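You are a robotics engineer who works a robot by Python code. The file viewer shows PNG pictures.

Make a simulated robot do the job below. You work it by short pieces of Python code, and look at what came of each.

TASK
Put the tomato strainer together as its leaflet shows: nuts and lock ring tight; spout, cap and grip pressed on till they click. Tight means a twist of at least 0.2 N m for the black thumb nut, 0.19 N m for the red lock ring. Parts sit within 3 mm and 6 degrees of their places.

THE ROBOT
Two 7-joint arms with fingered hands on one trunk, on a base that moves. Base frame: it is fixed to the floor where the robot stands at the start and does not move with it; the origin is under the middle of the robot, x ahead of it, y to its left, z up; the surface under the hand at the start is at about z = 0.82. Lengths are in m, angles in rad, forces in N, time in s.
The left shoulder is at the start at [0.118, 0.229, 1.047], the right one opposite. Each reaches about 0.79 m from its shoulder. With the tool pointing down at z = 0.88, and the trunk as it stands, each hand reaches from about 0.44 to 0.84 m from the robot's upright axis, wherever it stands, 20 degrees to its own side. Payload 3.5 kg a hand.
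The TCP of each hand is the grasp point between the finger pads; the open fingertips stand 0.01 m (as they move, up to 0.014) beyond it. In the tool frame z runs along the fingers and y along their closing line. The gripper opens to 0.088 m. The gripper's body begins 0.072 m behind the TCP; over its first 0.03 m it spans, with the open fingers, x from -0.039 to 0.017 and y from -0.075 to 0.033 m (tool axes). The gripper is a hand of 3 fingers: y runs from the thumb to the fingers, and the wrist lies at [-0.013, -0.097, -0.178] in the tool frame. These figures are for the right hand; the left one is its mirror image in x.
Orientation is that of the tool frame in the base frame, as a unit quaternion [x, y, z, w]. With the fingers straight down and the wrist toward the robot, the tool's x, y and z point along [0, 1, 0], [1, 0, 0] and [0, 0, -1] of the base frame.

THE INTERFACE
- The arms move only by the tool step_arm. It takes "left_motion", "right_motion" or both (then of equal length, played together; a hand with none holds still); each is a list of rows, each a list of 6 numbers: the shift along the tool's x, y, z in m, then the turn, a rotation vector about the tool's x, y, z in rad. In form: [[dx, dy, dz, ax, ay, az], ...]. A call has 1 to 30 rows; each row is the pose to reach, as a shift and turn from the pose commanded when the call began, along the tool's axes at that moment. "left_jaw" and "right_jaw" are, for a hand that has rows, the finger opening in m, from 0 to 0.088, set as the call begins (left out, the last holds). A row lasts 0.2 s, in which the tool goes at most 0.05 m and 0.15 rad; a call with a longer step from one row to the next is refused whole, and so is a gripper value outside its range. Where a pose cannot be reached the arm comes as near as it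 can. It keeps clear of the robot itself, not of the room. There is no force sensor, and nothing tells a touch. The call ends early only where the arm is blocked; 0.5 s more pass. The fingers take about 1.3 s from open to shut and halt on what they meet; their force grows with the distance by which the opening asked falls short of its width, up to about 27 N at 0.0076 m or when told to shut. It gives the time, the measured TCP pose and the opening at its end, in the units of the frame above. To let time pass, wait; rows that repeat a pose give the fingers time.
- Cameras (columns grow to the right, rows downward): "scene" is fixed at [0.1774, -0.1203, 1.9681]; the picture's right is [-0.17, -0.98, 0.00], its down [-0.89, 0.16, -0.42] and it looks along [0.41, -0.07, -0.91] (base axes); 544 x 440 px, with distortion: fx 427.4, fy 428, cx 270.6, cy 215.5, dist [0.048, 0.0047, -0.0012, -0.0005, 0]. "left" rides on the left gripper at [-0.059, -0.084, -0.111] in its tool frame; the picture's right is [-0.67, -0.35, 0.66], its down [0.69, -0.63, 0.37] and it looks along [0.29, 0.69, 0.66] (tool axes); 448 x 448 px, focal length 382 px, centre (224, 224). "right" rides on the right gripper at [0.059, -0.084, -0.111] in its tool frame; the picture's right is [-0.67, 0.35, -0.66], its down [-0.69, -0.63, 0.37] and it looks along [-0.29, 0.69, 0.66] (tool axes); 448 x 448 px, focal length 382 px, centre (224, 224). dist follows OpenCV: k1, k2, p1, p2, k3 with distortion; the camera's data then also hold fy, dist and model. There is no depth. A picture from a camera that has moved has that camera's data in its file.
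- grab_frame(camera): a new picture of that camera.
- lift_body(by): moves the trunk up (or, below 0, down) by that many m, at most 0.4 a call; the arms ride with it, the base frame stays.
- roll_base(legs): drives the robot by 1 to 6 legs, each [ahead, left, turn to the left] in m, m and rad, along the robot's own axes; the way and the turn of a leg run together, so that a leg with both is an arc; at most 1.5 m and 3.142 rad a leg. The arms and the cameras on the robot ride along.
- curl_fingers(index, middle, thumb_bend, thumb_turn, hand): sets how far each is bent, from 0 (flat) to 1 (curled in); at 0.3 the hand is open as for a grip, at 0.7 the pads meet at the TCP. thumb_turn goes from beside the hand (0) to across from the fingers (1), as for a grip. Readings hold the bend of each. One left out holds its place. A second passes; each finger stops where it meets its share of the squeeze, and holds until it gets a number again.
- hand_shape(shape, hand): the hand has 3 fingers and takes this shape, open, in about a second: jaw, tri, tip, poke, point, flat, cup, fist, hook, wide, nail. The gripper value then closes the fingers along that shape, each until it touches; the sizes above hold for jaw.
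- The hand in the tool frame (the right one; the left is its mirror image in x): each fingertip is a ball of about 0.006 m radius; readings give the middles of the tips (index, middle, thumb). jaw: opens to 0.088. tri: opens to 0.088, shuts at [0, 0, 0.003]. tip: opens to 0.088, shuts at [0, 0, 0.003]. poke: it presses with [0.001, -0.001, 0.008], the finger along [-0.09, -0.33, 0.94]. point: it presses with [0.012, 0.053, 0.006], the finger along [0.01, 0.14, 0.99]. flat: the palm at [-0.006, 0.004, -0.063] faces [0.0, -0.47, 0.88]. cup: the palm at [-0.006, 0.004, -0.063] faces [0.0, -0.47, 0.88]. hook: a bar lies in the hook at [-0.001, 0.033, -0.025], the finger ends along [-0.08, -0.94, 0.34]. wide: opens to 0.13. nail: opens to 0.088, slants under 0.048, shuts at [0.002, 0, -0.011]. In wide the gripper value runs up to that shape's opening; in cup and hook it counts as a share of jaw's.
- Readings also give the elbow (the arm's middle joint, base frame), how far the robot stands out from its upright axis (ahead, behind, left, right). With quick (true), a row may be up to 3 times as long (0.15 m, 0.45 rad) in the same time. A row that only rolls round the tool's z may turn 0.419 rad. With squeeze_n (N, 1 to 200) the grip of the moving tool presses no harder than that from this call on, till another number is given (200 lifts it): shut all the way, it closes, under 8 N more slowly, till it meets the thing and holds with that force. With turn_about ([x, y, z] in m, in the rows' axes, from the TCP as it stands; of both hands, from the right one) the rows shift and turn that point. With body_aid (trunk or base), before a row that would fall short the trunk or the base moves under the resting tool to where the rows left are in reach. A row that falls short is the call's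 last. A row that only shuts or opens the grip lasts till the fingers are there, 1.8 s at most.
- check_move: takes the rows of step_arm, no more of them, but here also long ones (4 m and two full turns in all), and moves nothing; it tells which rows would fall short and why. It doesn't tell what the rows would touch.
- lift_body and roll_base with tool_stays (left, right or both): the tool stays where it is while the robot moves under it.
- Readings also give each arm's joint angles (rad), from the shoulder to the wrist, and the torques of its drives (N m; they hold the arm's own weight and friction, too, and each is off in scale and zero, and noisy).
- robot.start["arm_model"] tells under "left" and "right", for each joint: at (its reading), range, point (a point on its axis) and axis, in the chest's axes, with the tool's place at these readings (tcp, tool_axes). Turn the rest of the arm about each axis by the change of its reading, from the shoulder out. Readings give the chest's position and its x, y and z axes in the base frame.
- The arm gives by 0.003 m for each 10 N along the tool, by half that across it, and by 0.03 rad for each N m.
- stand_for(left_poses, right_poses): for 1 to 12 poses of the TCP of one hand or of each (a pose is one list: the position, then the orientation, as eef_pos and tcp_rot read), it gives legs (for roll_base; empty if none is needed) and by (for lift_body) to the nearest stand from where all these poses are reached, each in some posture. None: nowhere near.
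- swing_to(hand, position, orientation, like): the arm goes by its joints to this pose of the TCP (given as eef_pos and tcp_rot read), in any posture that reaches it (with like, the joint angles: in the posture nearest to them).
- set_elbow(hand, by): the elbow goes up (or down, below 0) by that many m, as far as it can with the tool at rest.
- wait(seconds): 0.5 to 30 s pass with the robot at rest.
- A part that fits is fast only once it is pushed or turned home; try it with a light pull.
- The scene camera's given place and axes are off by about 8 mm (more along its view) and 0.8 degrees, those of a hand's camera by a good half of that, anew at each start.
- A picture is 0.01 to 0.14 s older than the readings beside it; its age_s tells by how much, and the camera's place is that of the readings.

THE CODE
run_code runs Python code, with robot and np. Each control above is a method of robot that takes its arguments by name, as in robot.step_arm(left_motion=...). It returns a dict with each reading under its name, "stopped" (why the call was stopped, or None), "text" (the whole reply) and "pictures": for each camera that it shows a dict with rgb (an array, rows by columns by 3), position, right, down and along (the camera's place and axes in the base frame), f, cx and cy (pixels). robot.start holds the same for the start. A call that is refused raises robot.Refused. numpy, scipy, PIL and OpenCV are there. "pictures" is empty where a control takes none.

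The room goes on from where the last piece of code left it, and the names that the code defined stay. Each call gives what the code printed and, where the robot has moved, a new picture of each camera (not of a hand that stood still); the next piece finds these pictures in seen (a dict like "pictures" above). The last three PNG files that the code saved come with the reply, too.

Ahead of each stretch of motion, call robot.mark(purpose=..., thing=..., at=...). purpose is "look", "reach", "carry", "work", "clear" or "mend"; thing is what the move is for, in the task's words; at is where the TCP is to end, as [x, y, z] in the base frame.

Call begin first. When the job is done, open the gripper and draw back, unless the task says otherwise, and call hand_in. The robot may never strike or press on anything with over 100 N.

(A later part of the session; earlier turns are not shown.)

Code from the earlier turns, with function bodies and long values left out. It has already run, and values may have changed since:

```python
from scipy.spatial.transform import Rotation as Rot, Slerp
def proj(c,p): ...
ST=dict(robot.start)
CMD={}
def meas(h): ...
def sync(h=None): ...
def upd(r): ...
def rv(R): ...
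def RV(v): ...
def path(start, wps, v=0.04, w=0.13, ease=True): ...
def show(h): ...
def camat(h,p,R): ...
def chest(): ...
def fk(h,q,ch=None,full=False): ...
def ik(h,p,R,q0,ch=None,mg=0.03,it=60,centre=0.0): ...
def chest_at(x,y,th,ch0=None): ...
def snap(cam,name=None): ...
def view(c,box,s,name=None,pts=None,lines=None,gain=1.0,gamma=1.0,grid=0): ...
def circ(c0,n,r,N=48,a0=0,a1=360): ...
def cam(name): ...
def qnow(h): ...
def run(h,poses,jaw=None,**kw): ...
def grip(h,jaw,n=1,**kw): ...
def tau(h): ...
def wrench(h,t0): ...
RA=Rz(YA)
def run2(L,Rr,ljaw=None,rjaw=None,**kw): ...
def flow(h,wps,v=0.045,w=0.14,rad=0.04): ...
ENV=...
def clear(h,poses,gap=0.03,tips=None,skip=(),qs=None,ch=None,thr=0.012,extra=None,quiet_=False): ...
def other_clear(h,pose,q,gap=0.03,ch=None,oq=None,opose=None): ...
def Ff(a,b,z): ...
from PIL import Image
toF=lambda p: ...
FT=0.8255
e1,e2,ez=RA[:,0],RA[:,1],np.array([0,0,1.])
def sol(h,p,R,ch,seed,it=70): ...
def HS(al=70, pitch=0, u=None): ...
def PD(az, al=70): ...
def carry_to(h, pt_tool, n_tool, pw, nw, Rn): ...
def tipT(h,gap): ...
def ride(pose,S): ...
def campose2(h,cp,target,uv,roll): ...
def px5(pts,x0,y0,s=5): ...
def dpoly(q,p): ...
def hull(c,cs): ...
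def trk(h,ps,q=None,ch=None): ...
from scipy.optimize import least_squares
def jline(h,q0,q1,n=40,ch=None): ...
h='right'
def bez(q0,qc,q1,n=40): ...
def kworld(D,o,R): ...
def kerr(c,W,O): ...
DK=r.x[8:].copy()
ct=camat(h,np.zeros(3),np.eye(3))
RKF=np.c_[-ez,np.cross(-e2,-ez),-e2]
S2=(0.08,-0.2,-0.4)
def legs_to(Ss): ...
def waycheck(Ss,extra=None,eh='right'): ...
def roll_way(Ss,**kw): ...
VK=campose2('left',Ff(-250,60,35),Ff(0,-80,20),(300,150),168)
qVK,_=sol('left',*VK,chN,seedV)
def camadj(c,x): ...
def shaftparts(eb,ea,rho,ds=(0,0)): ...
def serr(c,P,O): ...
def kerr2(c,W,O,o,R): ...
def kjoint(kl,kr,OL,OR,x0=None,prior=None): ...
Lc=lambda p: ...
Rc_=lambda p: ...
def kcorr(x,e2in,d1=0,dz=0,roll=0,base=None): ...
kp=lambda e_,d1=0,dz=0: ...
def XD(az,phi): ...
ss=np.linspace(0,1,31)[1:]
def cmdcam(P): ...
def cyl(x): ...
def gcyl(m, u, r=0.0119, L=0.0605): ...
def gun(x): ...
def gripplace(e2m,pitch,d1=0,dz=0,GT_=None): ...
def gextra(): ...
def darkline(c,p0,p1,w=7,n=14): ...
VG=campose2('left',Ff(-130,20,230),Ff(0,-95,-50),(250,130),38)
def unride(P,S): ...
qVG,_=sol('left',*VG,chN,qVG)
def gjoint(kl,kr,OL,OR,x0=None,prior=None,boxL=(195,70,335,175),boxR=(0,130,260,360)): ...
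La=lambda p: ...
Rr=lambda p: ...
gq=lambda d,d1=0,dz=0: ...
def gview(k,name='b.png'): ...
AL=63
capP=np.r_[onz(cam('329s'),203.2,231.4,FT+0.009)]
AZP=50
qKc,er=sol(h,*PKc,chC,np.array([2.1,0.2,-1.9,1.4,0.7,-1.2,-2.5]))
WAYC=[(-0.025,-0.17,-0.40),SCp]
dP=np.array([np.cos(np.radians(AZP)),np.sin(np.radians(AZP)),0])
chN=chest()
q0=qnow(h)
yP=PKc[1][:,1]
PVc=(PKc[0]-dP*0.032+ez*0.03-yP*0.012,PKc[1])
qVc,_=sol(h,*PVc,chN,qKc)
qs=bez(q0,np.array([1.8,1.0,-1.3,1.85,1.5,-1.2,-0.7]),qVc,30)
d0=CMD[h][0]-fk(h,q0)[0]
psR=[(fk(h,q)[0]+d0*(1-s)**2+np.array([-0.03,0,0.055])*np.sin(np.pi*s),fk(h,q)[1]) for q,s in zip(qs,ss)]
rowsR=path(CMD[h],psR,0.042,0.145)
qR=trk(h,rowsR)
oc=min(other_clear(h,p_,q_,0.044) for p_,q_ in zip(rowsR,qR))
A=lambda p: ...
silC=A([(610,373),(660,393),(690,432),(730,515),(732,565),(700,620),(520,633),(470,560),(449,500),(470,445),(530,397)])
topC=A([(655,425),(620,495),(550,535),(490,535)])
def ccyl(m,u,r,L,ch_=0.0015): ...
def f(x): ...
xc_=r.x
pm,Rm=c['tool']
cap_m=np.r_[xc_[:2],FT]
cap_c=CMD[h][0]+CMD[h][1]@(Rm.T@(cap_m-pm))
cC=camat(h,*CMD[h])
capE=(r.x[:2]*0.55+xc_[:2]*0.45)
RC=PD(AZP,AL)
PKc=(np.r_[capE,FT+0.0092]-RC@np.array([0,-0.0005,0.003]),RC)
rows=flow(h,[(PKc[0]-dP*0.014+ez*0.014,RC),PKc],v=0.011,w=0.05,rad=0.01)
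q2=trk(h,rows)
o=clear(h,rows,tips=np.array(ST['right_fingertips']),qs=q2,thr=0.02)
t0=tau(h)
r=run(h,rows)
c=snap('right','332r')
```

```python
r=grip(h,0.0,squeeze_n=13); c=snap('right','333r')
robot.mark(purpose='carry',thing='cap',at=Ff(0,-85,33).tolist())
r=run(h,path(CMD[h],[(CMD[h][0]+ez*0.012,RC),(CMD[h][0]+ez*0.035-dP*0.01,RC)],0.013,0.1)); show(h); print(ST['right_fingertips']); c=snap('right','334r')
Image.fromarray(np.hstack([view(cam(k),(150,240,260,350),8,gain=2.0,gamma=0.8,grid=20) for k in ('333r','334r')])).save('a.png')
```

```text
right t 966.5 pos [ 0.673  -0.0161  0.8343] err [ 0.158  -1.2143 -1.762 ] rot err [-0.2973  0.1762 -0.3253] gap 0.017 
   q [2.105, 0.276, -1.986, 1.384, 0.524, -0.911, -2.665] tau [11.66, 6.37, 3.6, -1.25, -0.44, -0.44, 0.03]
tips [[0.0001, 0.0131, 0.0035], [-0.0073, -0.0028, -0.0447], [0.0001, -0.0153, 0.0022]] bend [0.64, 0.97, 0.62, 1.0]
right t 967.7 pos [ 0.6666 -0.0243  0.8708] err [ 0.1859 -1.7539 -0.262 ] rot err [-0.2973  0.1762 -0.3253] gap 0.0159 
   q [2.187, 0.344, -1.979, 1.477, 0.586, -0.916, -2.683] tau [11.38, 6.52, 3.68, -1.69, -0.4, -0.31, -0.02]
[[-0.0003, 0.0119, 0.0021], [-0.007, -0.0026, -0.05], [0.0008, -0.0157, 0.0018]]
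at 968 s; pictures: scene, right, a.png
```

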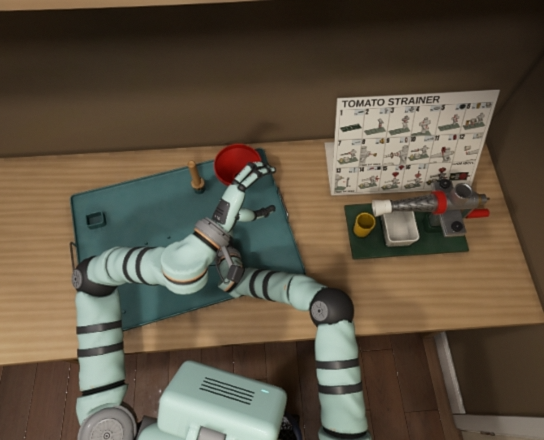

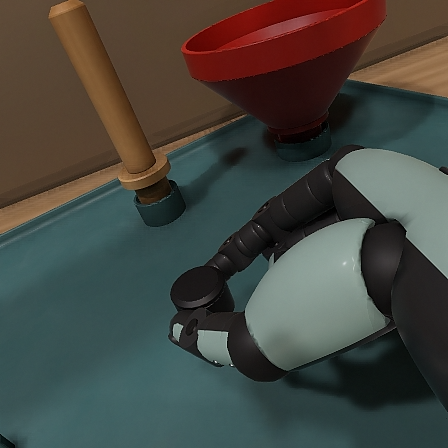

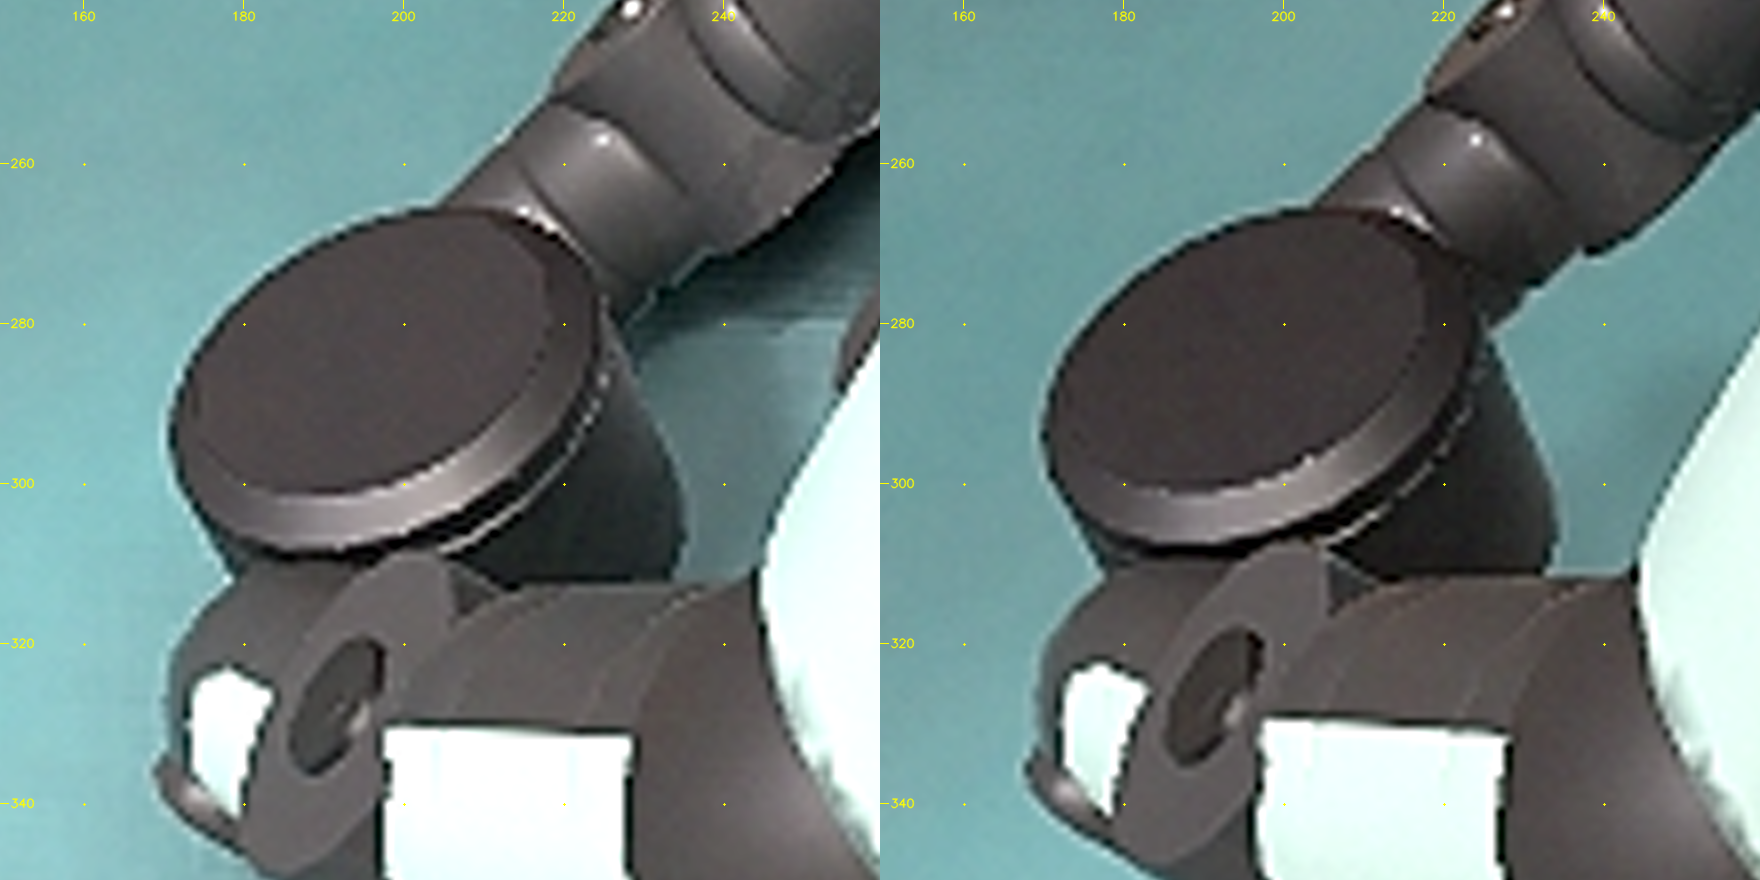

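```python
A=lambda p:px5(np.array(p)-[880,0],150,240,8)
CO=dict(sil=A([(1340,205),(1200,243),(1085,325),(1040,430),(1060,500),(1105,570),(1440,245),(1500,350),(1545,460),(1560,525),(1548,570)]),top=A([(1425,300),(1385,395),(1300,462),(1190,490),(1110,480)]),cham=A([(1480,330),(1410,460),(1300,530),(1190,545)]))
CD=[0.011,0.0163,0.0017]
def cerr(c,G,O):
    o=[dpoly(hull(c,G),O['sil'])]
    for k,i in (('top',2),('cham',1),('mouth',0)):
        if k in O: o.append(dpoly(proj(c,G[i]),O[k]))
    return np.concatenate(o)
def cfit(O,u0):
    def un(x): u=RV(np.radians([0,x[3],0]))@RV(np.radians([0,0,x[4]]))@u0; return x[:3]*1e-3-(-u)*0.0085,u
    def f(x): m,u=un(x); return np.r_[cerr(ct,ccyl(m,u,*CD),O),(x[1]+1.8)*1.0,x[3]*0.1,x[4]*0.1]
    r=least_squares(f,[0,-1.8,3,0,0]); print('centre',r.x[:3].round(2),'tilt',r.x[3:].round(1),'rms %.2f'%r.fun.std()); return un(r.x)
uC0=RC.T@-ez; CTp=cfit(CO,uC0); print(CTp)
def capplace(e2m,pitch,d1=0,dz=0): return carry_to(h,CTp[0],CTp[1],Ff(d1,e2m,33+dz),e2,HS(AL,pitch))
def cextra(): return np.array([CTp[0]-CTp[1]*0.008]),np.array([0.0135])
ENV.pop('cap',None); ch2=chest_at(*S2)
for pit in (0,15,30):
    Pa,Pb=capplace(-94,pit),capplace(-72,pit); qa,ea=sol(h,*Pa,ch2,np.array([1.3,1.45,-0.6,1.5,-1.7,1.4,-0.7])); qb,eb=ik(h,*Pb,qa,ch2)
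    o=clear(h,[Pa,Pb],tips=tipT(h,0.016),qs=[qa,qb],ch=ch2,quiet_=True)[:5]
    print(pit,qa.round(2),fk(h,qa,ch2,True)[2][3].round(2),[(float(a[0]),a[1],a[3]) for a in o],'cam',toF(camat(h,*Pa)['position']).round(),other_clear(h,Pb,qb,0.02,ch2,qVK,VK),other_clear(h,Pb,qb,0.02,ch2,qVG,VG))
```

```text
centre [ 1.16 -1.39  1.89] tilt [0.2 0.9] rms 0.49
(array([-0.0064, -0.0015,  0.0058]), array([-0.8891, -0.0139,  0.4576]))
0 [ 1.1   1.5  -0.5   1.52 -1.45  1.15 -0.87] [ 0.11 -0.76  1.02] [(-2.3, 'crankhub', 'thumbtip'), (1.5, 'crank', 'indextip'), (2.6, 'shaft', 'thumbtip'), (13.7, 'bush', 'thumbtip'), (18.6, 'rightwall', 'cam')] cam [ -76. -205.  117.] (np.float64(0.09), 'flange', 'index') (np.float64(0.085), 'flange', 'indextip')
15 [ 1.42  1.46 -0.76  1.36 -1.59  1.52 -0.9 ] [ 0.15 -0.76  1.05] [(-2.3, 'crankhub', 'thumbtip'), (1.9, 'crank', 'indextip'), (2.6, 'shaft', 'thumbtip'), (13.7, 'bush', 'thumbtip'), (18.8, 'rightwall', 'cam')] cam [ -52. -205.  134.] (np.float64(0.093), 'upper', 'wrist') (np.float64(0.086), 'palm', 'indextip')
30 [ 1.75  1.36 -1.08  1.12 -1.7   1.87 -1.02] [ 0.2  -0.74  1.08] [(-2.3, 'crankhub', 'thumbtip'), (2.6, 'shaft', 'thumbtip'), (3.1, 'crank', 'indextip'), (13.7, 'bush', 'thumbtip'), (19.0, 'rightwall', 'cam')] cam [ -24. -205.  144.] (np.float64(0.071), 'upper', 'wrist') (np.float64(0.087), 'palm', 'indextip')
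at 968 s; pictures: none, as the robot has not moved
```

```python
PITc=5; Pa=capplace(-95,PITc)
PC=unride((Ff(-45,-105,40),Pa[1]),S2); print(PC[0]); q0=qnow(h); chN=chest()
qC,_=sol(h,*PC,chN,np.array([1.3,1.6,-0.7,1.7,-1.5,1.1,-0.8])); print(qC.round(2))
Rm_=CMD[h][1]@RV(0.5*rv(CMD[h][1].T@PC[1])); print(np.degrees(np.linalg.norm(rv(CMD[h][1].T@PC[1]))))
cands={'cart':flow(h,[(np.array([0.575,-0.24,0.97]),Rm_),PC],v=0.04,w=0.12,rad=0.15)}
qs=bez(q0,np.array([1.9,1.0,-1.5,1.95,-0.6,0.1,-1.7]),qC,30); d0=CMD[h][0]-fk(h,q0)[0]; psR=[(fk(h,q)[0]+d0*(1-s)**2,fk(h,q)[1]) for q,s in zip(qs,ss)]; psR[-1]=PC
cands['joint']=path(CMD[h],psR,0.04,0.12)
for k,rows in cands.items():
    print(k); q2=trk(h,rows); o=clear(h,rows,tips=tipT(h,0.016),qs=q2,thr=0.05,extra=cextra()); print(q2[::2].round(2)); print([p.round(2).tolist() for p,R in rows[::3]],min(other_clear(h,p_,q_,0.02) for p_,q_ in zip(rows,q2)))
WAYB=[(-0.018,-0.15,-0.38),S2]
print(sorted((clear(h,[ride(PC,Sx)],tips=tipT(h,0.016),qs=[qC],ch=chest_at(*Sx),quiet_=True,extra=cextra())[0]+(i,) for i,Sx in enumerate(legs_to(WAYB)[1])),key=lambda o:o[0])[:4])
```

```text
[ 0.4698 -0.5207  0.997 ]
[ 1.17  1.71 -0.67  1.61 -1.25  1.15 -0.9 ]
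102.87255667964321
cart
trk n 16 maxerr 11.6 min margin 0.02 max dq 2.61 end [ 0.94  1.02  0.3   1.6   2.15 -2.08 -2.84]
clear: [(39.1, 'tray', 0, 'held'), (42.6, 'table', 0, 'held')]
[[ 2.22  0.4  -2.01  1.55  0.58 -0.91 -2.59]
 [ 2.26  0.62 -2.    1.76  0.64 -0.88 -2.47]
 [ 2.28  0.84 -1.98  1.91  0.72 -0.81 -2.43]
 [ 2.31  1.07 -1.99  2.    0.86 -0.68 -2.48]
 [ 2.37  1.29 -2.05  2.04  1.13 -0.52 -2.69]
 [ 2.72  1.35 -2.55  2.01  1.49 -0.2  -2.98]
 [ 0.95  1.03  0.06  1.85  1.89 -1.78 -2.98]
 [ 0.92  1.03  0.25  1.65  2.11 -1.99 -2.88]]
[[0.66, -0.04, 0.88], [0.62, -0.13, 0.92], [0.59, -0.22, 0.95], [0.55, -0.32, 0.98], [0.5, -0.43, 0.99], [0.47, -0.52, 1.0]] (np.float64(0.167), 'cam', 'thumbtip')
joint
trk n 22 maxerr 0.0 min margin 0.42 max dq 0.14 end [ 1.9   1.78 -1.55  1.63 -1.02  1.   -0.98]
clear: [(36.5, 'tray', 0, 'held'), (40.0, 'table', 0, 'held')]
[[ 2.2   0.36 -2.    1.5   0.53 -0.87 -2.59]
 [ 2.18  0.45 -1.96  1.56  0.34 -0.72 -2.4 ]
 [ 2.12  0.56 -1.87  1.62  0.14 -0.57 -2.24]
 [ 2.03  0.69 -1.74  1.67 -0.06 -0.4  -2.09]
 [ 1.91  0.84 -1.58  1.72 -0.23 -0.16 -1.97]
 [ 1.8   1.03 -1.43  1.75 -0.32  0.12 -1.87]
 [ 1.77  1.21 -1.41  1.75 -0.35  0.33 -1.78]
 [ 1.81  1.38 -1.48  1.74 -0.42  0.49 -1.65]
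 [ 1.86  1.52 -1.56  1.72 -0.55  0.63 -1.46]
 [ 1.91  1.65 -1.61  1.68 -0.75  0.79 -1.24]
 [ 1.92  1.76 -1.58  1.64 -0.97  0.96 -1.03]]
[[0.66, -0.02, 0.88], [0.64, -0.01, 0.91], [0.62, -0.03, 0.95], [0.6, -0.1, 1.0], [0.58, -0.21, 1.01], [0.55, -0.33, 1.0], [0.51, -0.44, 0.99], [0.47, -0.52, 1.0]] (np.float64(0.172), 'cam', 'fore')
[(np.float64(15.7), 'rightwall', 0, 'cam', 15), (np.float64(21.6), 'rightwall', 0, 'cam', 14), (np.float64(27.6), 'rightwall', 0, 'cam', 13), (np.float64(33.5), 'rightwall', 0, 'cam', 12)]
at 968 s; pictures: none, as the robot has not moved
```

```python
PC=unride((Ff(-55,-88,40),Pa[1]),S2)
for seed in ([1.3,1.6,-0.7,1.7,-1.5,1.1,-0.8],[1.9,1.78,-1.55,1.63,-1.02,1.0,-0.98],[1.6,1.75,-1.15,1.63,-1.15,1.05,-0.95]):
    qC,_=ik(h,*PC,np.array(seed)); qs=[q0+(qC-q0)*s for s in np.linspace(0,1,25)]; ps=[fk(h,q) for q in qs]
    print(qC.round(2),fk(h,qC,None,True)[2][3].round(2)); clear(h,ps,tips=tipT(h,0.016),qs=qs,thr=0.06,extra=cextra()); print([p.round(2).tolist() for p,R in ps[::3]],min(other_clear(h,p_,q_,0.02) for p_,q_ in zip(ps,qs)))
    print(sorted((clear(h,[ride(PC,Sx)],tips=tipT(h,0.016),qs=[qC],ch=chest_at(*Sx),quiet_=True,extra=cextra())[0]+(i,) for i,Sx in enumerate(legs_to(WAYB)[1])),key=lambda o:o[0])[:2])
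```

```text
[ 1.12  1.76 -0.64  1.7  -1.22  1.09 -0.84] [ 0.02 -0.53  1.08]
clear: [(34.0, 'tray', 0, 'held'), (37.5, 'table', 0, 'held'), (45.6, 'spout', 21, 'held'), (55.9, 'rimnear', 0, 'wrist')]
[[0.67, -0.02, 0.87], [0.67, -0.04, 0.91], [0.68, -0.09, 0.94], [0.67, -0.16, 0.98], [0.65, -0.23, 1.0], [0.61, -0.31, 1.01], [0.57, -0.38, 1.01], [0.52, -0.44, 1.0], [0.46, -0.5, 1.0]] (np.float64(0.17), 'cam', 'fore')
[(np.float64(28.3), 'crankhub', 0, 'held', 15), (np.float64(38.2), 'crankhub', 0, 'held', 14)]
[ 1.91  1.82 -1.55  1.73 -1.05  0.97 -0.91] [ 0.02 -0.53  1.11]
clear: [(34.0, 'tray', 0, 'held'), (37.5, 'table', 0, 'held'), (42.4, 'spout', 18, 'palm'), (55.9, 'rimnear', 0, 'wrist'), (59.5, 'hoprim', 5, 'middle')]
[[0.67, -0.02, 0.87], [0.68, -0.07, 0.92], [0.68, -0.12, 0.95], [0.67, -0.18, 0.98], [0.65, -0.24, 1.0], [0.62, -0.3, 1.02], [0.58, -0.37, 1.02], [0.52, -0.44, 1.01], [0.46, -0.5, 1.0]] (np.float64(0.17), 'cam', 'fore')
[(np.float64(28.3), 'crankhub', 0, 'held', 15), (np.float64(38.2), 'crankhub', 0, 'held', 14)]
[ 1.56  1.81 -1.16  1.72 -1.1   1.   -0.88] [ 0.01 -0.53  1.1 ]
clear: [(34.0, 'tray', 0, 'held'), (37.5, 'table', 0, 'held'), (45.1, 'spout', 21, 'held'), (55.9, 'rimnear', 0, 'wrist')]
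[[0.67, -0.02, 0.87], [0.68, -0.06, 0.91], [0.68, -0.11, 0.95], [0.67, -0.17, 0.98], [0.65, -0.23, 1.0], [0.62, -0.3, 1.01], [0.58, -0.37, 1.01], [0.52, -0.44, 1.0], [0.46, -0.5, 1.0]] (np.float64(0.17), 'cam', 'fore')
[(np.float64(28.3), 'crankhub', 0, 'held', 15), (np.float64(38.2), 'crankhub', 0, 'held', 14)]
at 968 s; pictures: none, as the robot has not moved
```

```python
PC=unride((Ff(-58,-88,68),Pa[1]),S2); qC,_=ik(h,*PC,np.array([1.45,1.8,-1.0,1.7,-1.15,1.05,-0.9])); qs=[q0+(qC-q0)*s for s in np.linspace(0,1,25)]; ps=[fk(h,q) for q in qs]
o=clear(h,ps,tips=tipT(h,0.016),qs=qs,thr=0.07,extra=cextra())
r=upd(robot.swing_to(hand=h,position=PC[0].tolist(),orientation=Rot.from_matrix(PC[1]).as_quat().tolist(),like=qC.tolist())); print(r['stopped']); CMD[h]=PC; show(h); print(ST['right_elbow'],ST['right_fingertips'])
c=snap('right','335r'); view(c,(150,240,260,350),8,'a.png',gain=2.0,gamma=0.8,grid=20,lines=[hull(ct,ccyl(*CTp,*CD)),proj(ct,ccyl(*CTp,*CD)[2])])
if waycheck(WAYB,cextra())>20 and ST['right_finger_gap']>0.012: r=roll_way(WAYB); print(toF(meas(h)[0])); snap('right','336r')
```

```text
clear: [(34.0, 'tray', 0, 'held'), (37.5, 'table', 0, 'held'), (47.5, 'spout', 18, 'palm'), (55.9, 'rimnear', 0, 'wrist'), (64.3, 'hoprim', 6, 'middle'), (66.4, 'hopper', 5, 'middle')]
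None
right t 972.2 pos [ 0.4573 -0.5025  1.0259] err [-0.4628  0.4987  0.9   ] rot err [-0.1703 -0.1424 -0.0695] gap 0.0162 
   q [1.536, 1.812, -1.045, 1.716, -1.159, 1.089, -0.843] tau [6.13, 6.76, 5.14, -0.95, 0.17, -0.33, -0.1]
[0.011, -0.5257, 1.1028] [[-0.0003, 0.0119, 0.0021], [-0.007, -0.0026, -0.05], [0.0008, -0.0157, 0.0018]]
base margin to table 0.003
left (np.float64(163.4), 'table', 0, 'upper', 15)
right (np.float64(33.4), 'rightwall', 0, 'cam', 15)
None base [0.0743, -0.1938, -0.395] stands [0.621, 0.264, 0.396, 0.585] t 975.1
[-63.9192 -85.0643  68.9   ]
at 975 s; pictures: scene, right, left, a.png
```

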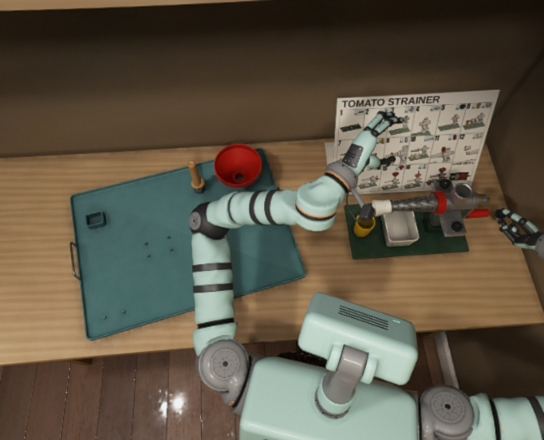

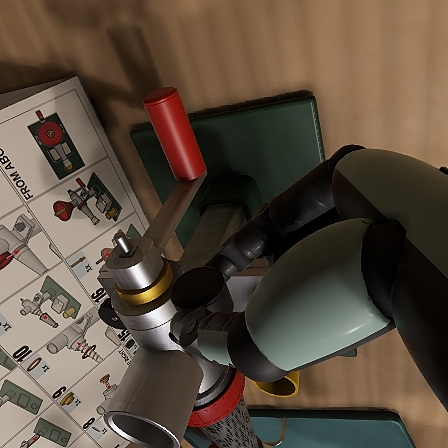

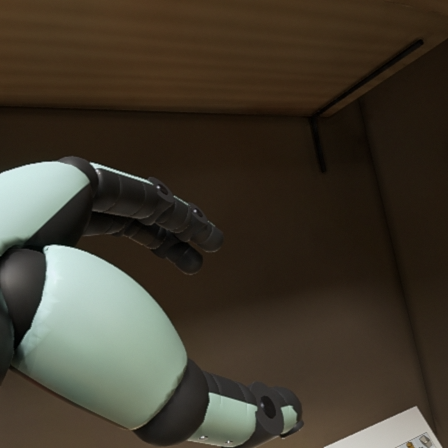

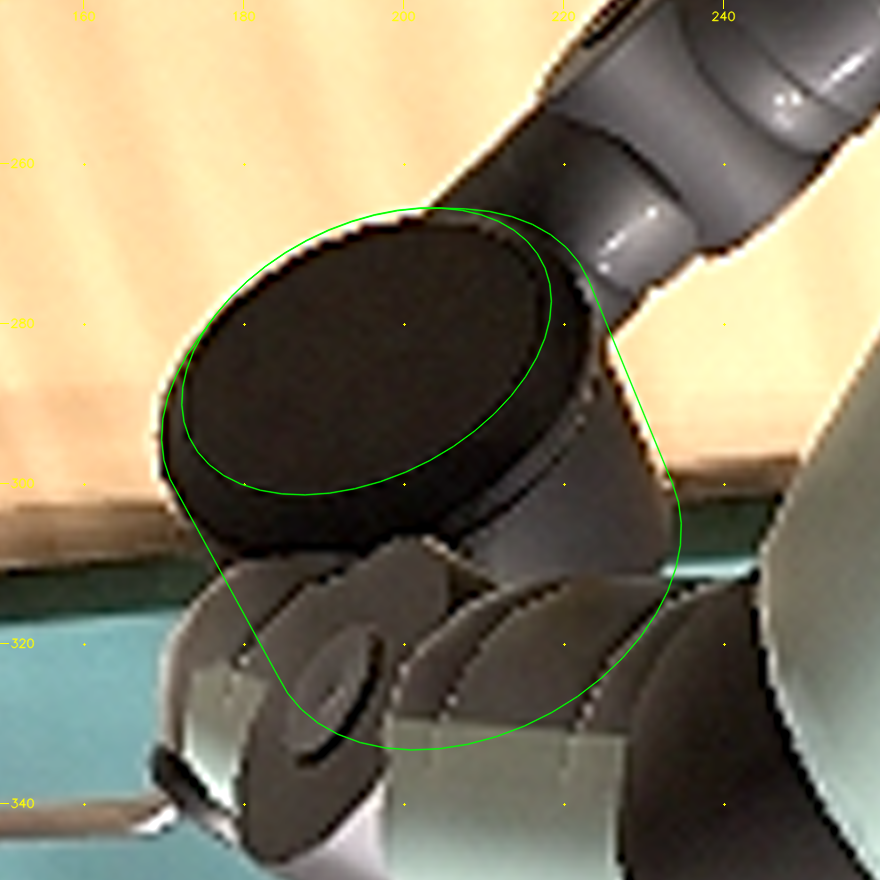

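```python
chN=chest(); Pa=capplace(-95.5,PITc,d1=-2.5,dz=-0.8)
rr=flow(h,[(Pa[0]-e1*0.025+ez*0.012,Pa[1]),Pa],v=0.012,w=0.05,rad=0.015); q3=trk(h,rr); oR=clear(h,rr,tips=tipT(h,0.016),qs=q3,thr=0.03,extra=cextra())
VK2=campose2('left',Ff(-250,48,35),Ff(0,-80,20),(300,150),168); qVK2,_=sol('left',*VK2,chN,qVK); print(qVK2.round(2))
ql=qnow('left'); dl=CMD['left'][0]-fk('left',ql)[0]
psl=[(p+dl*(1-s)**2-e1*0.012*np.sin(np.pi*s),R) for (p,R),s in zip(jline('left',ql,qVK2,30),ss)]; psl[-1]=VK2
rowsL=path(CMD['left'],psl,0.042,0.14); qL=trk('left',rowsL); oL=clear('left',rowsL,gap=0.061,qs=qL,thr=0.06); print(min(fk('left',q,None,True)[2][3][2] for q in qL))
oc=min(other_clear(h,rr[min(i,len(rr)-1)],q3[min(i,len(rr)-1)],0.02,None,qL[min(i,len(qL)-1)],rowsL[min(i,len(qL)-1)]) for i in range(max(len(rr),len(rowsL)))); print(oc)
if oL[0][0]>25 and oc[0]>0.05 and oR[0][0]>-1:
    r=run2(rowsL,rr); print(ST['left_elbow'],ST['right_elbow']); cl=snap('left','337l'); c=snap('right','337r')
    view(cl,(245,95,325,195),10,'a.png',gain=1.8,gamma=0.8,grid=10); view(c,(150,235,290,385),7,'b.png',gain=2.0,gamma=0.75,grid=20)
```

```text
trk n 8 maxerr 0.0 min margin 0.77 max dq 0.04 end [ 1.52  1.59 -1.06  1.46 -1.23  1.11 -0.93]
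clear: [(1.0, 'shaft', 7, 'held'), (15.0, 'crankhub', 7, 'held'), (17.0, 'rightwall', 5, 'cam'), (19.4, 'crank', 7, 'held')]
[ 1.99 -0.1  -1.09  1.32  0.84 -2.16  1.49]
trk n 12 maxerr 0.0 min margin 0.37 max dq 0.08 end [ 2.15 -0.03 -1.27  1.32  1.05 -2.1   1.64]
clear: [(32.5, 'inlet', 8, 'indextip'), (39.8, 'nutN', 11, 'indextip'), (45.2, 'lring', 9, 'middletip'), (49.8, 'collar', 9, 'middletip'), (53.0, 'screen', 9, 'middletip'), (53.9, 'barrel', 9, 'indextip'), (55.6, 'plate', 11, 'indextip')]
1.0718611411512002
(np.float64(0.098), 'upper', 'fore')
left t 978.4 pos [ 0.4892 -0.6137  1.017 ] err [16.3131  1.9697 11.9886] rot err [-4.0298  3.8051 -0.1344] gap 0.0609 
   q [2.033, -0.019, -1.105, 1.351, 0.906, -2.101, 1.557] tau [13.07, 4.28, 5.53, -0.37, -0.56, -0.17, 0.03]
right t 978.4 pos [ 0.5573 -0.7706  0.9865] err [ 0.9014  0.6136 -1.5054] rot err [0.1214 0.051  0.0885] gap 0.0161 
   q [1.522, 1.592, -1.075, 1.484, -1.223, 1.086, -0.911] tau [7.38, 8.63, 5.12, -0.37, 0.25, -0.27, -0.08]
[0.4604, -0.2722, 1.0468] [0.1112, -0.7543, 1.0783]
at 978 s; pictures: scene, right, left, a.png, b.png
```

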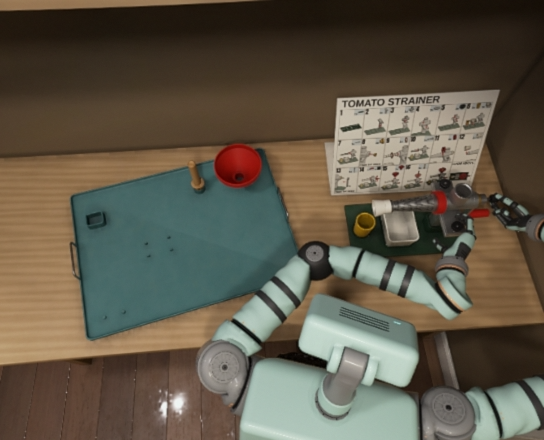

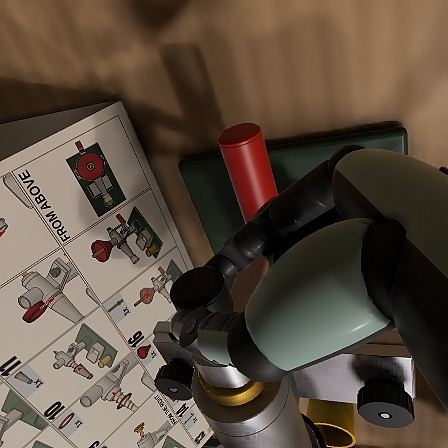

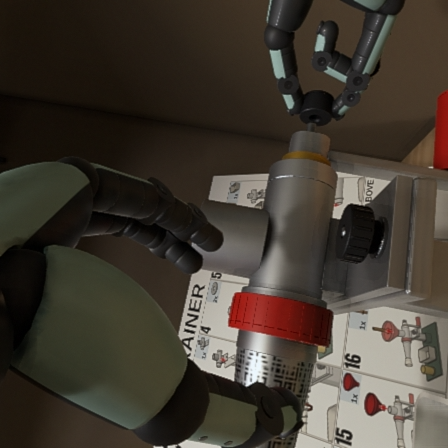

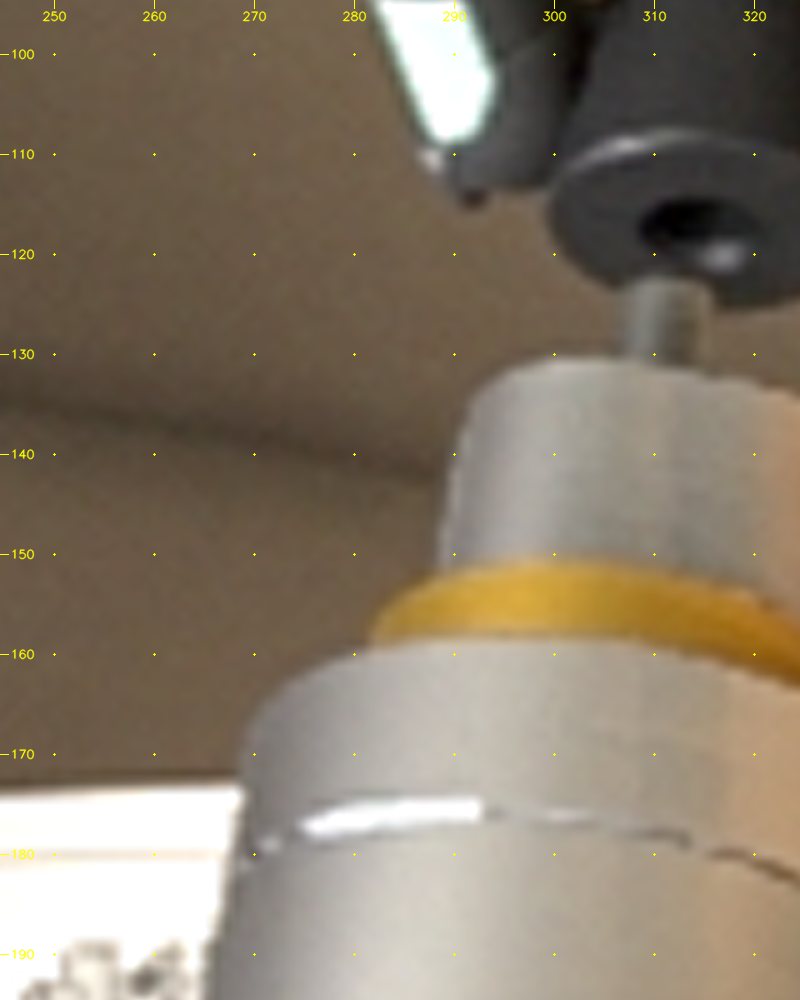

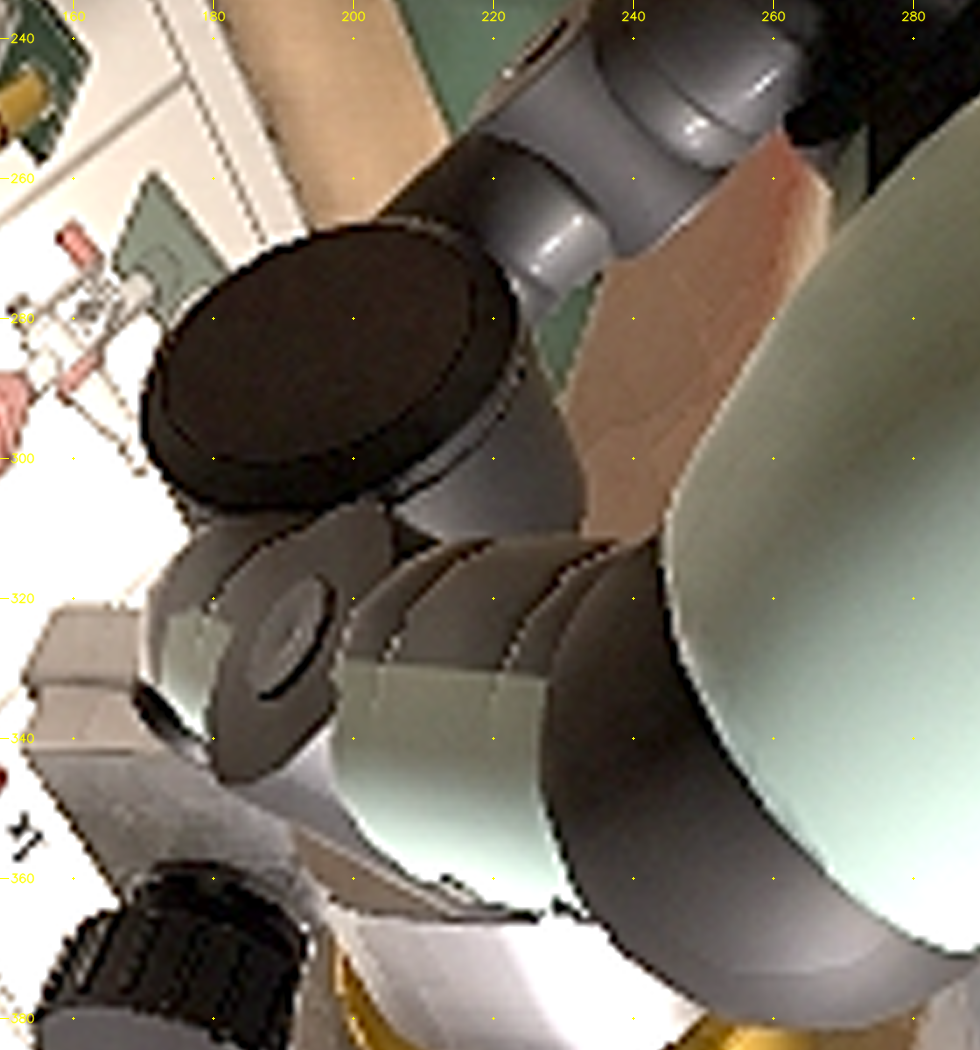

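```python
print(r['text'][:600]); show('left'); print(toF(meas('left')[0]),toF(np.array(cam('337l')['position'])))
clear('left',[meas('left')],gap=0.061,qs=[qnow('left')],thr=0.06); print(other_clear('left',meas('left'),qnow('left'),0.061)); print(ST['chest position'],fk('left',qnow('left'),None,True)[2][5])
cl=cam('337l'); c=cam('337r'); view(cl,(265,80,355,195),9,'a.png',gain=2.0,gamma=0.8,grid=10); view(c,(160,330,310,448),7,'b.png',gain=1.6,gamma=0.75,grid=20)
```

```text
t: 978.4
left_eef_pos: [0.4892, -0.6137, 1.017]
left_tcp_rot: [0.854, 0.31, 0.384, 0.166]
left_finger_gap: 0.0609
left_shape: jaw
left_bend: [0.42, 0.42, 0.43, 0.99]
left_fingertips: [[-0.0053, 0.0365, 0.0028], [0.009, 0.0369, 0.0027], [0.0001, -0.038, 0.0019]]
left_joint angles: [2.033, -0.019, -1.105, 1.351, 0.906, -2.101, 1.557]
left_joint torques: [13.07, 4.28, 5.53, -0.37, -0.56, -0.17, 0.03]
left_elbow: [0.4604, -0.2722, 1.0468]
left hand out of reach, approached as far as the arm can: row 11 (row 11: the arm would meet the robot's body; short by 0.007 m and 0.035 rad)
right_eef_pos: [0.
left t 978.4 pos [ 0.4892 -0.6137  1.017 ] err [16.3131  1.9697 11.9886] rot err [-4.0298  3.8051 -0.1344] gap 0.0609 
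   q [2.033, -0.019, -1.105, 1.351, 0.906, -2.101, 1.557] tau [13.07, 4.28, 5.53, -0.37, -0.56, -0.17, 0.03]
[-88.7708  45.4057  60.    ] [-234.5096   51.3805   55.0108]
clear: [(42.2, 'inlet', 0, 'middletip'), (45.4, 'lring', 0, 'middletip'), (49.9, 'collar', 0, 'middletip'), (50.8, 'nutN', 0, 'indextip'), (53.9, 'barrel', 0, 'middletip'), (54.9, 'screen', 0, 'middletip')]
(np.float64(0.113), 'index', 'flange')
[0.1348, -0.2229, 1.0212] [ 0.3184 -0.5214  1.0911]
at 978 s; pictures: a.png, b.png
```

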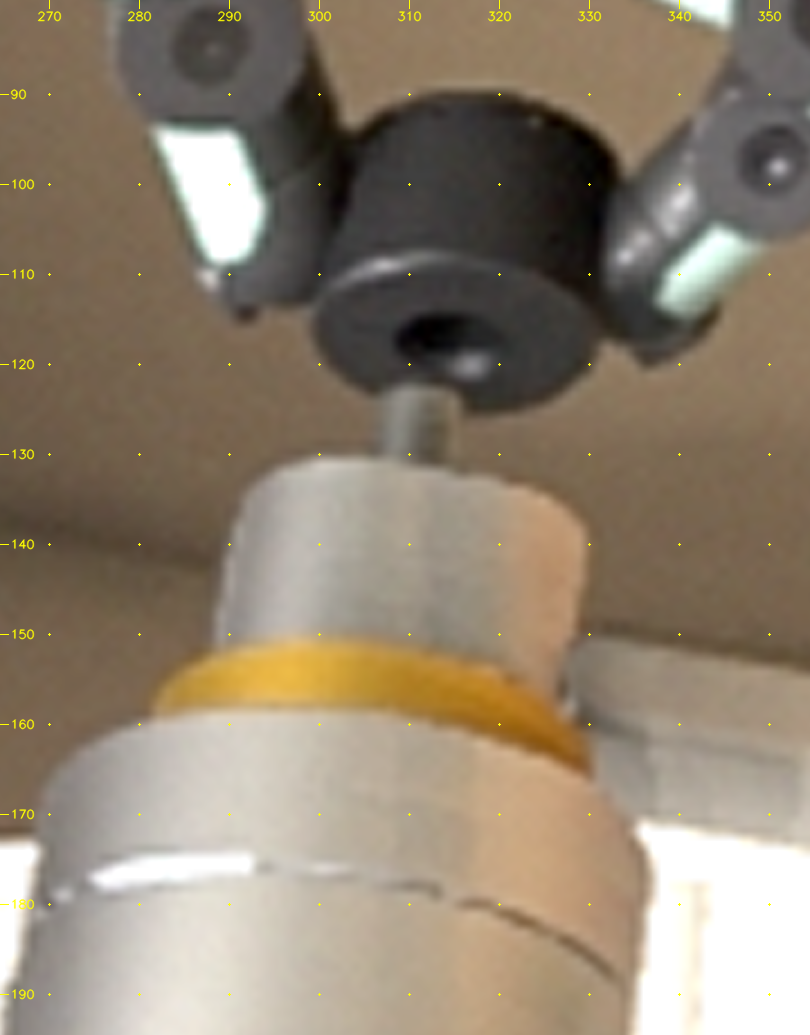

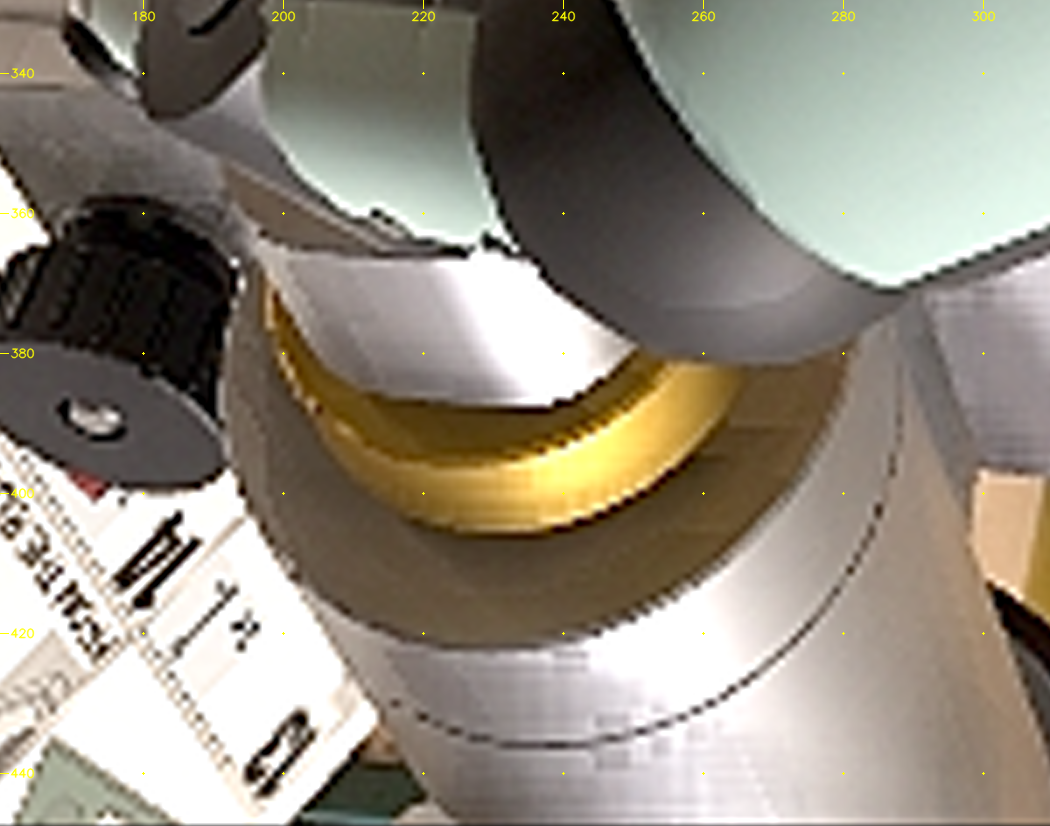

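```python
sync('left')
def cjoint(kl,kr,OL,OR,CL,CR,x0=None,prior=None,boxL=(265,80,355,195),boxR=(150,240,310,448)):
    cl,cr=cam(kl),cam(kr)
    def un(x):
        u=RA@np.array([np.radians(x[3]),1,np.radians(x[4])]); u/=np.linalg.norm(u)
        G=ccyl(Ff(x[0],x[1],33+x[2]),u,x[5]*1e-3,x[6]*1e-3,CD[2]); P=shaftparts(x[7],x[8],0,ds=x[9:11]); W=kworld(DK,Ff(x[9],x[11],33+x[10]-0.3),RV(e1*np.radians(x[12]))@RKF); return G,P,W,u
    def f(x):
        G,P,W,u=un(x); a,b=camadj(cl,x[13:19]),camadj(cr,x[19:25]); o=[]
        for cc,O,C_,w in ((a,OL,CL,1),(b,OR,CR,0.7)):
            o.append(w*serr(cc,P,O)); o.append(w*cerr(cc,G,C_))
            if any(k in O for k in('bot','top','arm')): o.append(w*kerr(cc,W,O))
            if 'hc' in C_: o.append((proj(cc,G[0][:-1].mean(0))-C_['hc']).ravel())
        return np.r_[np.concatenate(o),x[3:5]*0.15,(x[5]-11)*2,(x[6]-16.3)*2,(x[7]+52.2)*0.2,(x[8]-3.3)*0.2,x[9:11]*1.5,(x[11]+59.6)*0.2,x[12]*0.5,x[13:16]*0.12,x[16:19]*0.8,x[19:22]*0.12,x[22:25]*0.8,(prior(x) if prior else [])]
    if x0 is None: x0=np.r_[0,-94,0,0,0,11,16.3,-52.2,3.3,0,0,-59.6,0,np.zeros(12)]
    r=least_squares(f,x0,loss='soft_l1',f_scale=0.6); x=r.x; sd=np.sqrt(np.diag(np.linalg.inv(r.jac.T@r.jac)))*0.4
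    print('rms %.2f'%r.fun.std(),'cap-shaft e1 %.2f z %.2f mouth e2 %.1f tip %.1f'%(x[0]-x[9],x[2]-x[10],x[1],-91.6+x[8]),'sd',sd[:3].round(2)); print('cap axis',x[3:5].round(1),sd[3:5].round(1),'r,L',x[5:7].round(1),'flange inner %.1f auger %.1f hub inner %.1f outer %.1f tilt %.1f'%(x[7],x[8],x[11],x[11]-DK[2],x[12]),'shaft off',x[9:11].round(2)); print('camL',x[13:19].round(1),'camR',x[19:25].round(1))
    G,P,W,u=un(x); a,b=camadj(cl,x[13:19]),camadj(cr,x[19:25])
    L=lambda cc:[hull(cc,G),proj(cc,G[0]),proj(cc,G[2])]+[(proj(cc,v),1) for k,v in P.items() if k!='b0']+[(proj(cc,W[k]),2) for k in('top','bot')]
    view(cl,boxL,8,'a.png',gain=1.8,gamma=0.8,lines=L(a)); view(cr,boxR,5,'b.png',gain=1.7,gamma=0.8,lines=L(b)); return x
La=lambda p:px5(p,265,80,9); Rr=lambda p:px5(p,160,330,7); Rq=lambda p:px5(p,150,235,7)
OL=dict(sp=La([(380,395),(378,445),(462,410),(455,455),(420,383)]),bot=La([(225,570),(250,490),(340,457),(450,467),(560,500),(588,545),(572,650)]),fl=La([(152,700),(200,657),(320,638),(450,655),(560,715),(592,765)]),bar=La([(42,790),(100,738),(230,707),(400,712),(560,760),(650,850)]),gro=La([(60,893),(170,868),(340,868),(440,890),(560,935)]))
CL=dict(sil=La([(470,90),(390,110),(570,118),(620,185),(312,330),(345,385),(500,412),(570,388),(598,335)]),mouth=La([(330,285),(420,254),(510,265),(580,305)]),hc=La([(450,343)]))
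OR=dict(back=Rr([(222,400),(235,500),(310,600),(470,648),(640,615),(780,510),(850,380)]),gro=Rr([(400,710),(550,746),(720,700),(860,550),(902,400)]),fi=Rr([(390,505),(500,535),(620,505),(720,430)]),fo=Rr([(340,432),(460,466),(580,435),(670,365)]),bot=Rr([(350,392),(480,408),(590,385)]),top=Rr([(300,250),(420,257)]))
CR=dict(sil=Rq([(400,220),(280,250),(180,335),(140,420),(175,505),(500,268),(545,375),(580,460),(582,525)]),top=Rq([(475,300),(430,390),(340,450),(250,463),(175,435)]))
xc1=cjoint('337l','337r',OL,OR,CL,CR)
```

```text
rms 0.40 cap-shaft e1 -0.74 z -1.12 mouth e2 -93.2 tip -87.9 sd [0.37 0.38 0.26]
cap axis [-0.8  0.3] [0.7 0.7] r,L [10.7 15.8] flange inner -52.3 auger 3.7 hub inner -59.8 outer -75.5 tilt 0.4 shaft off [ 0.34 -0.28]
camL [ 0.7  4.6  0.4 -0.3  0.  -0.2] camR [ 1.5  3.9  0.2 -0.3 -0.  -0.2]
at 978 s; pictures: a.png, b.png
```

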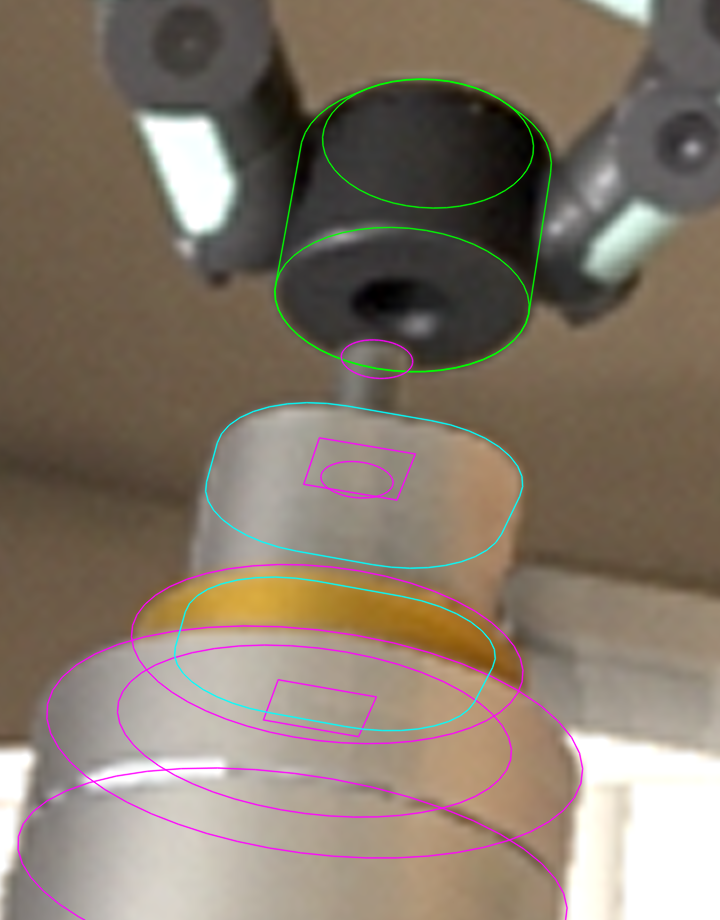

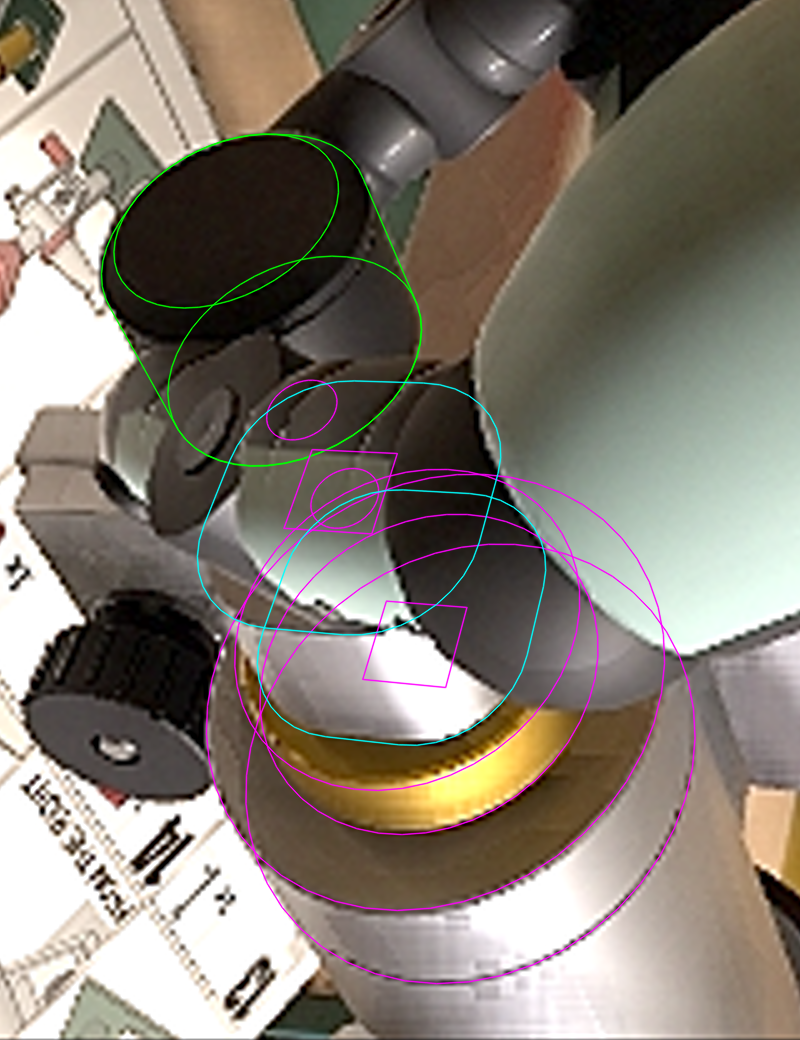

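```python
C0=CMD[h]; cq=lambda e_,d1=0,dz=0:(C0[0]+e1*(0.6+d1)*1e-3+ez*(1.1+dz)*1e-3+e2*(e_+93.2)*1e-3,C0[1])
t0=tau(h)
r=run(h,[cq(e_) for e_ in (-92,-90,-88,-86,-84,-82,-80.5)]); show(h); print(wrench(h,t0).round(2),ST['right_fingertips'])
def cview(k):
    cl=snap('left',k+'l'); c=snap('right',k+'r'); a=view(cl,(265,85,355,195),8,gain=2.0,gamma=0.8,grid=10); b=view(c,(150,250,300,426),5,gain=1.8,gamma=0.8,grid=20); Image.fromarray(np.hstack([a,b])).save('b.png')
cview('338')
```

```text
right t 979.9 pos [ 0.5582 -0.7585  0.9892] err [-0.1776  0.1544  0.0946] rot err [-0.0448 -0.0381 -0.0836] gap 0.0161 
   q [1.529, 1.595, -1.075, 1.529, -1.244, 1.061, -0.855] tau [7.79, 7.73, 5.29, -0.45, 0.1, -0.47, -0.04]
[-3.43 -0.08 -0.31  0.15 -0.33  0.07] [[-0.0003, 0.0119, 0.0021], [-0.007, -0.0026, -0.05], [0.0008, -0.0157, 0.0018]]
at 980 s; pictures: scene, right, b.png
```

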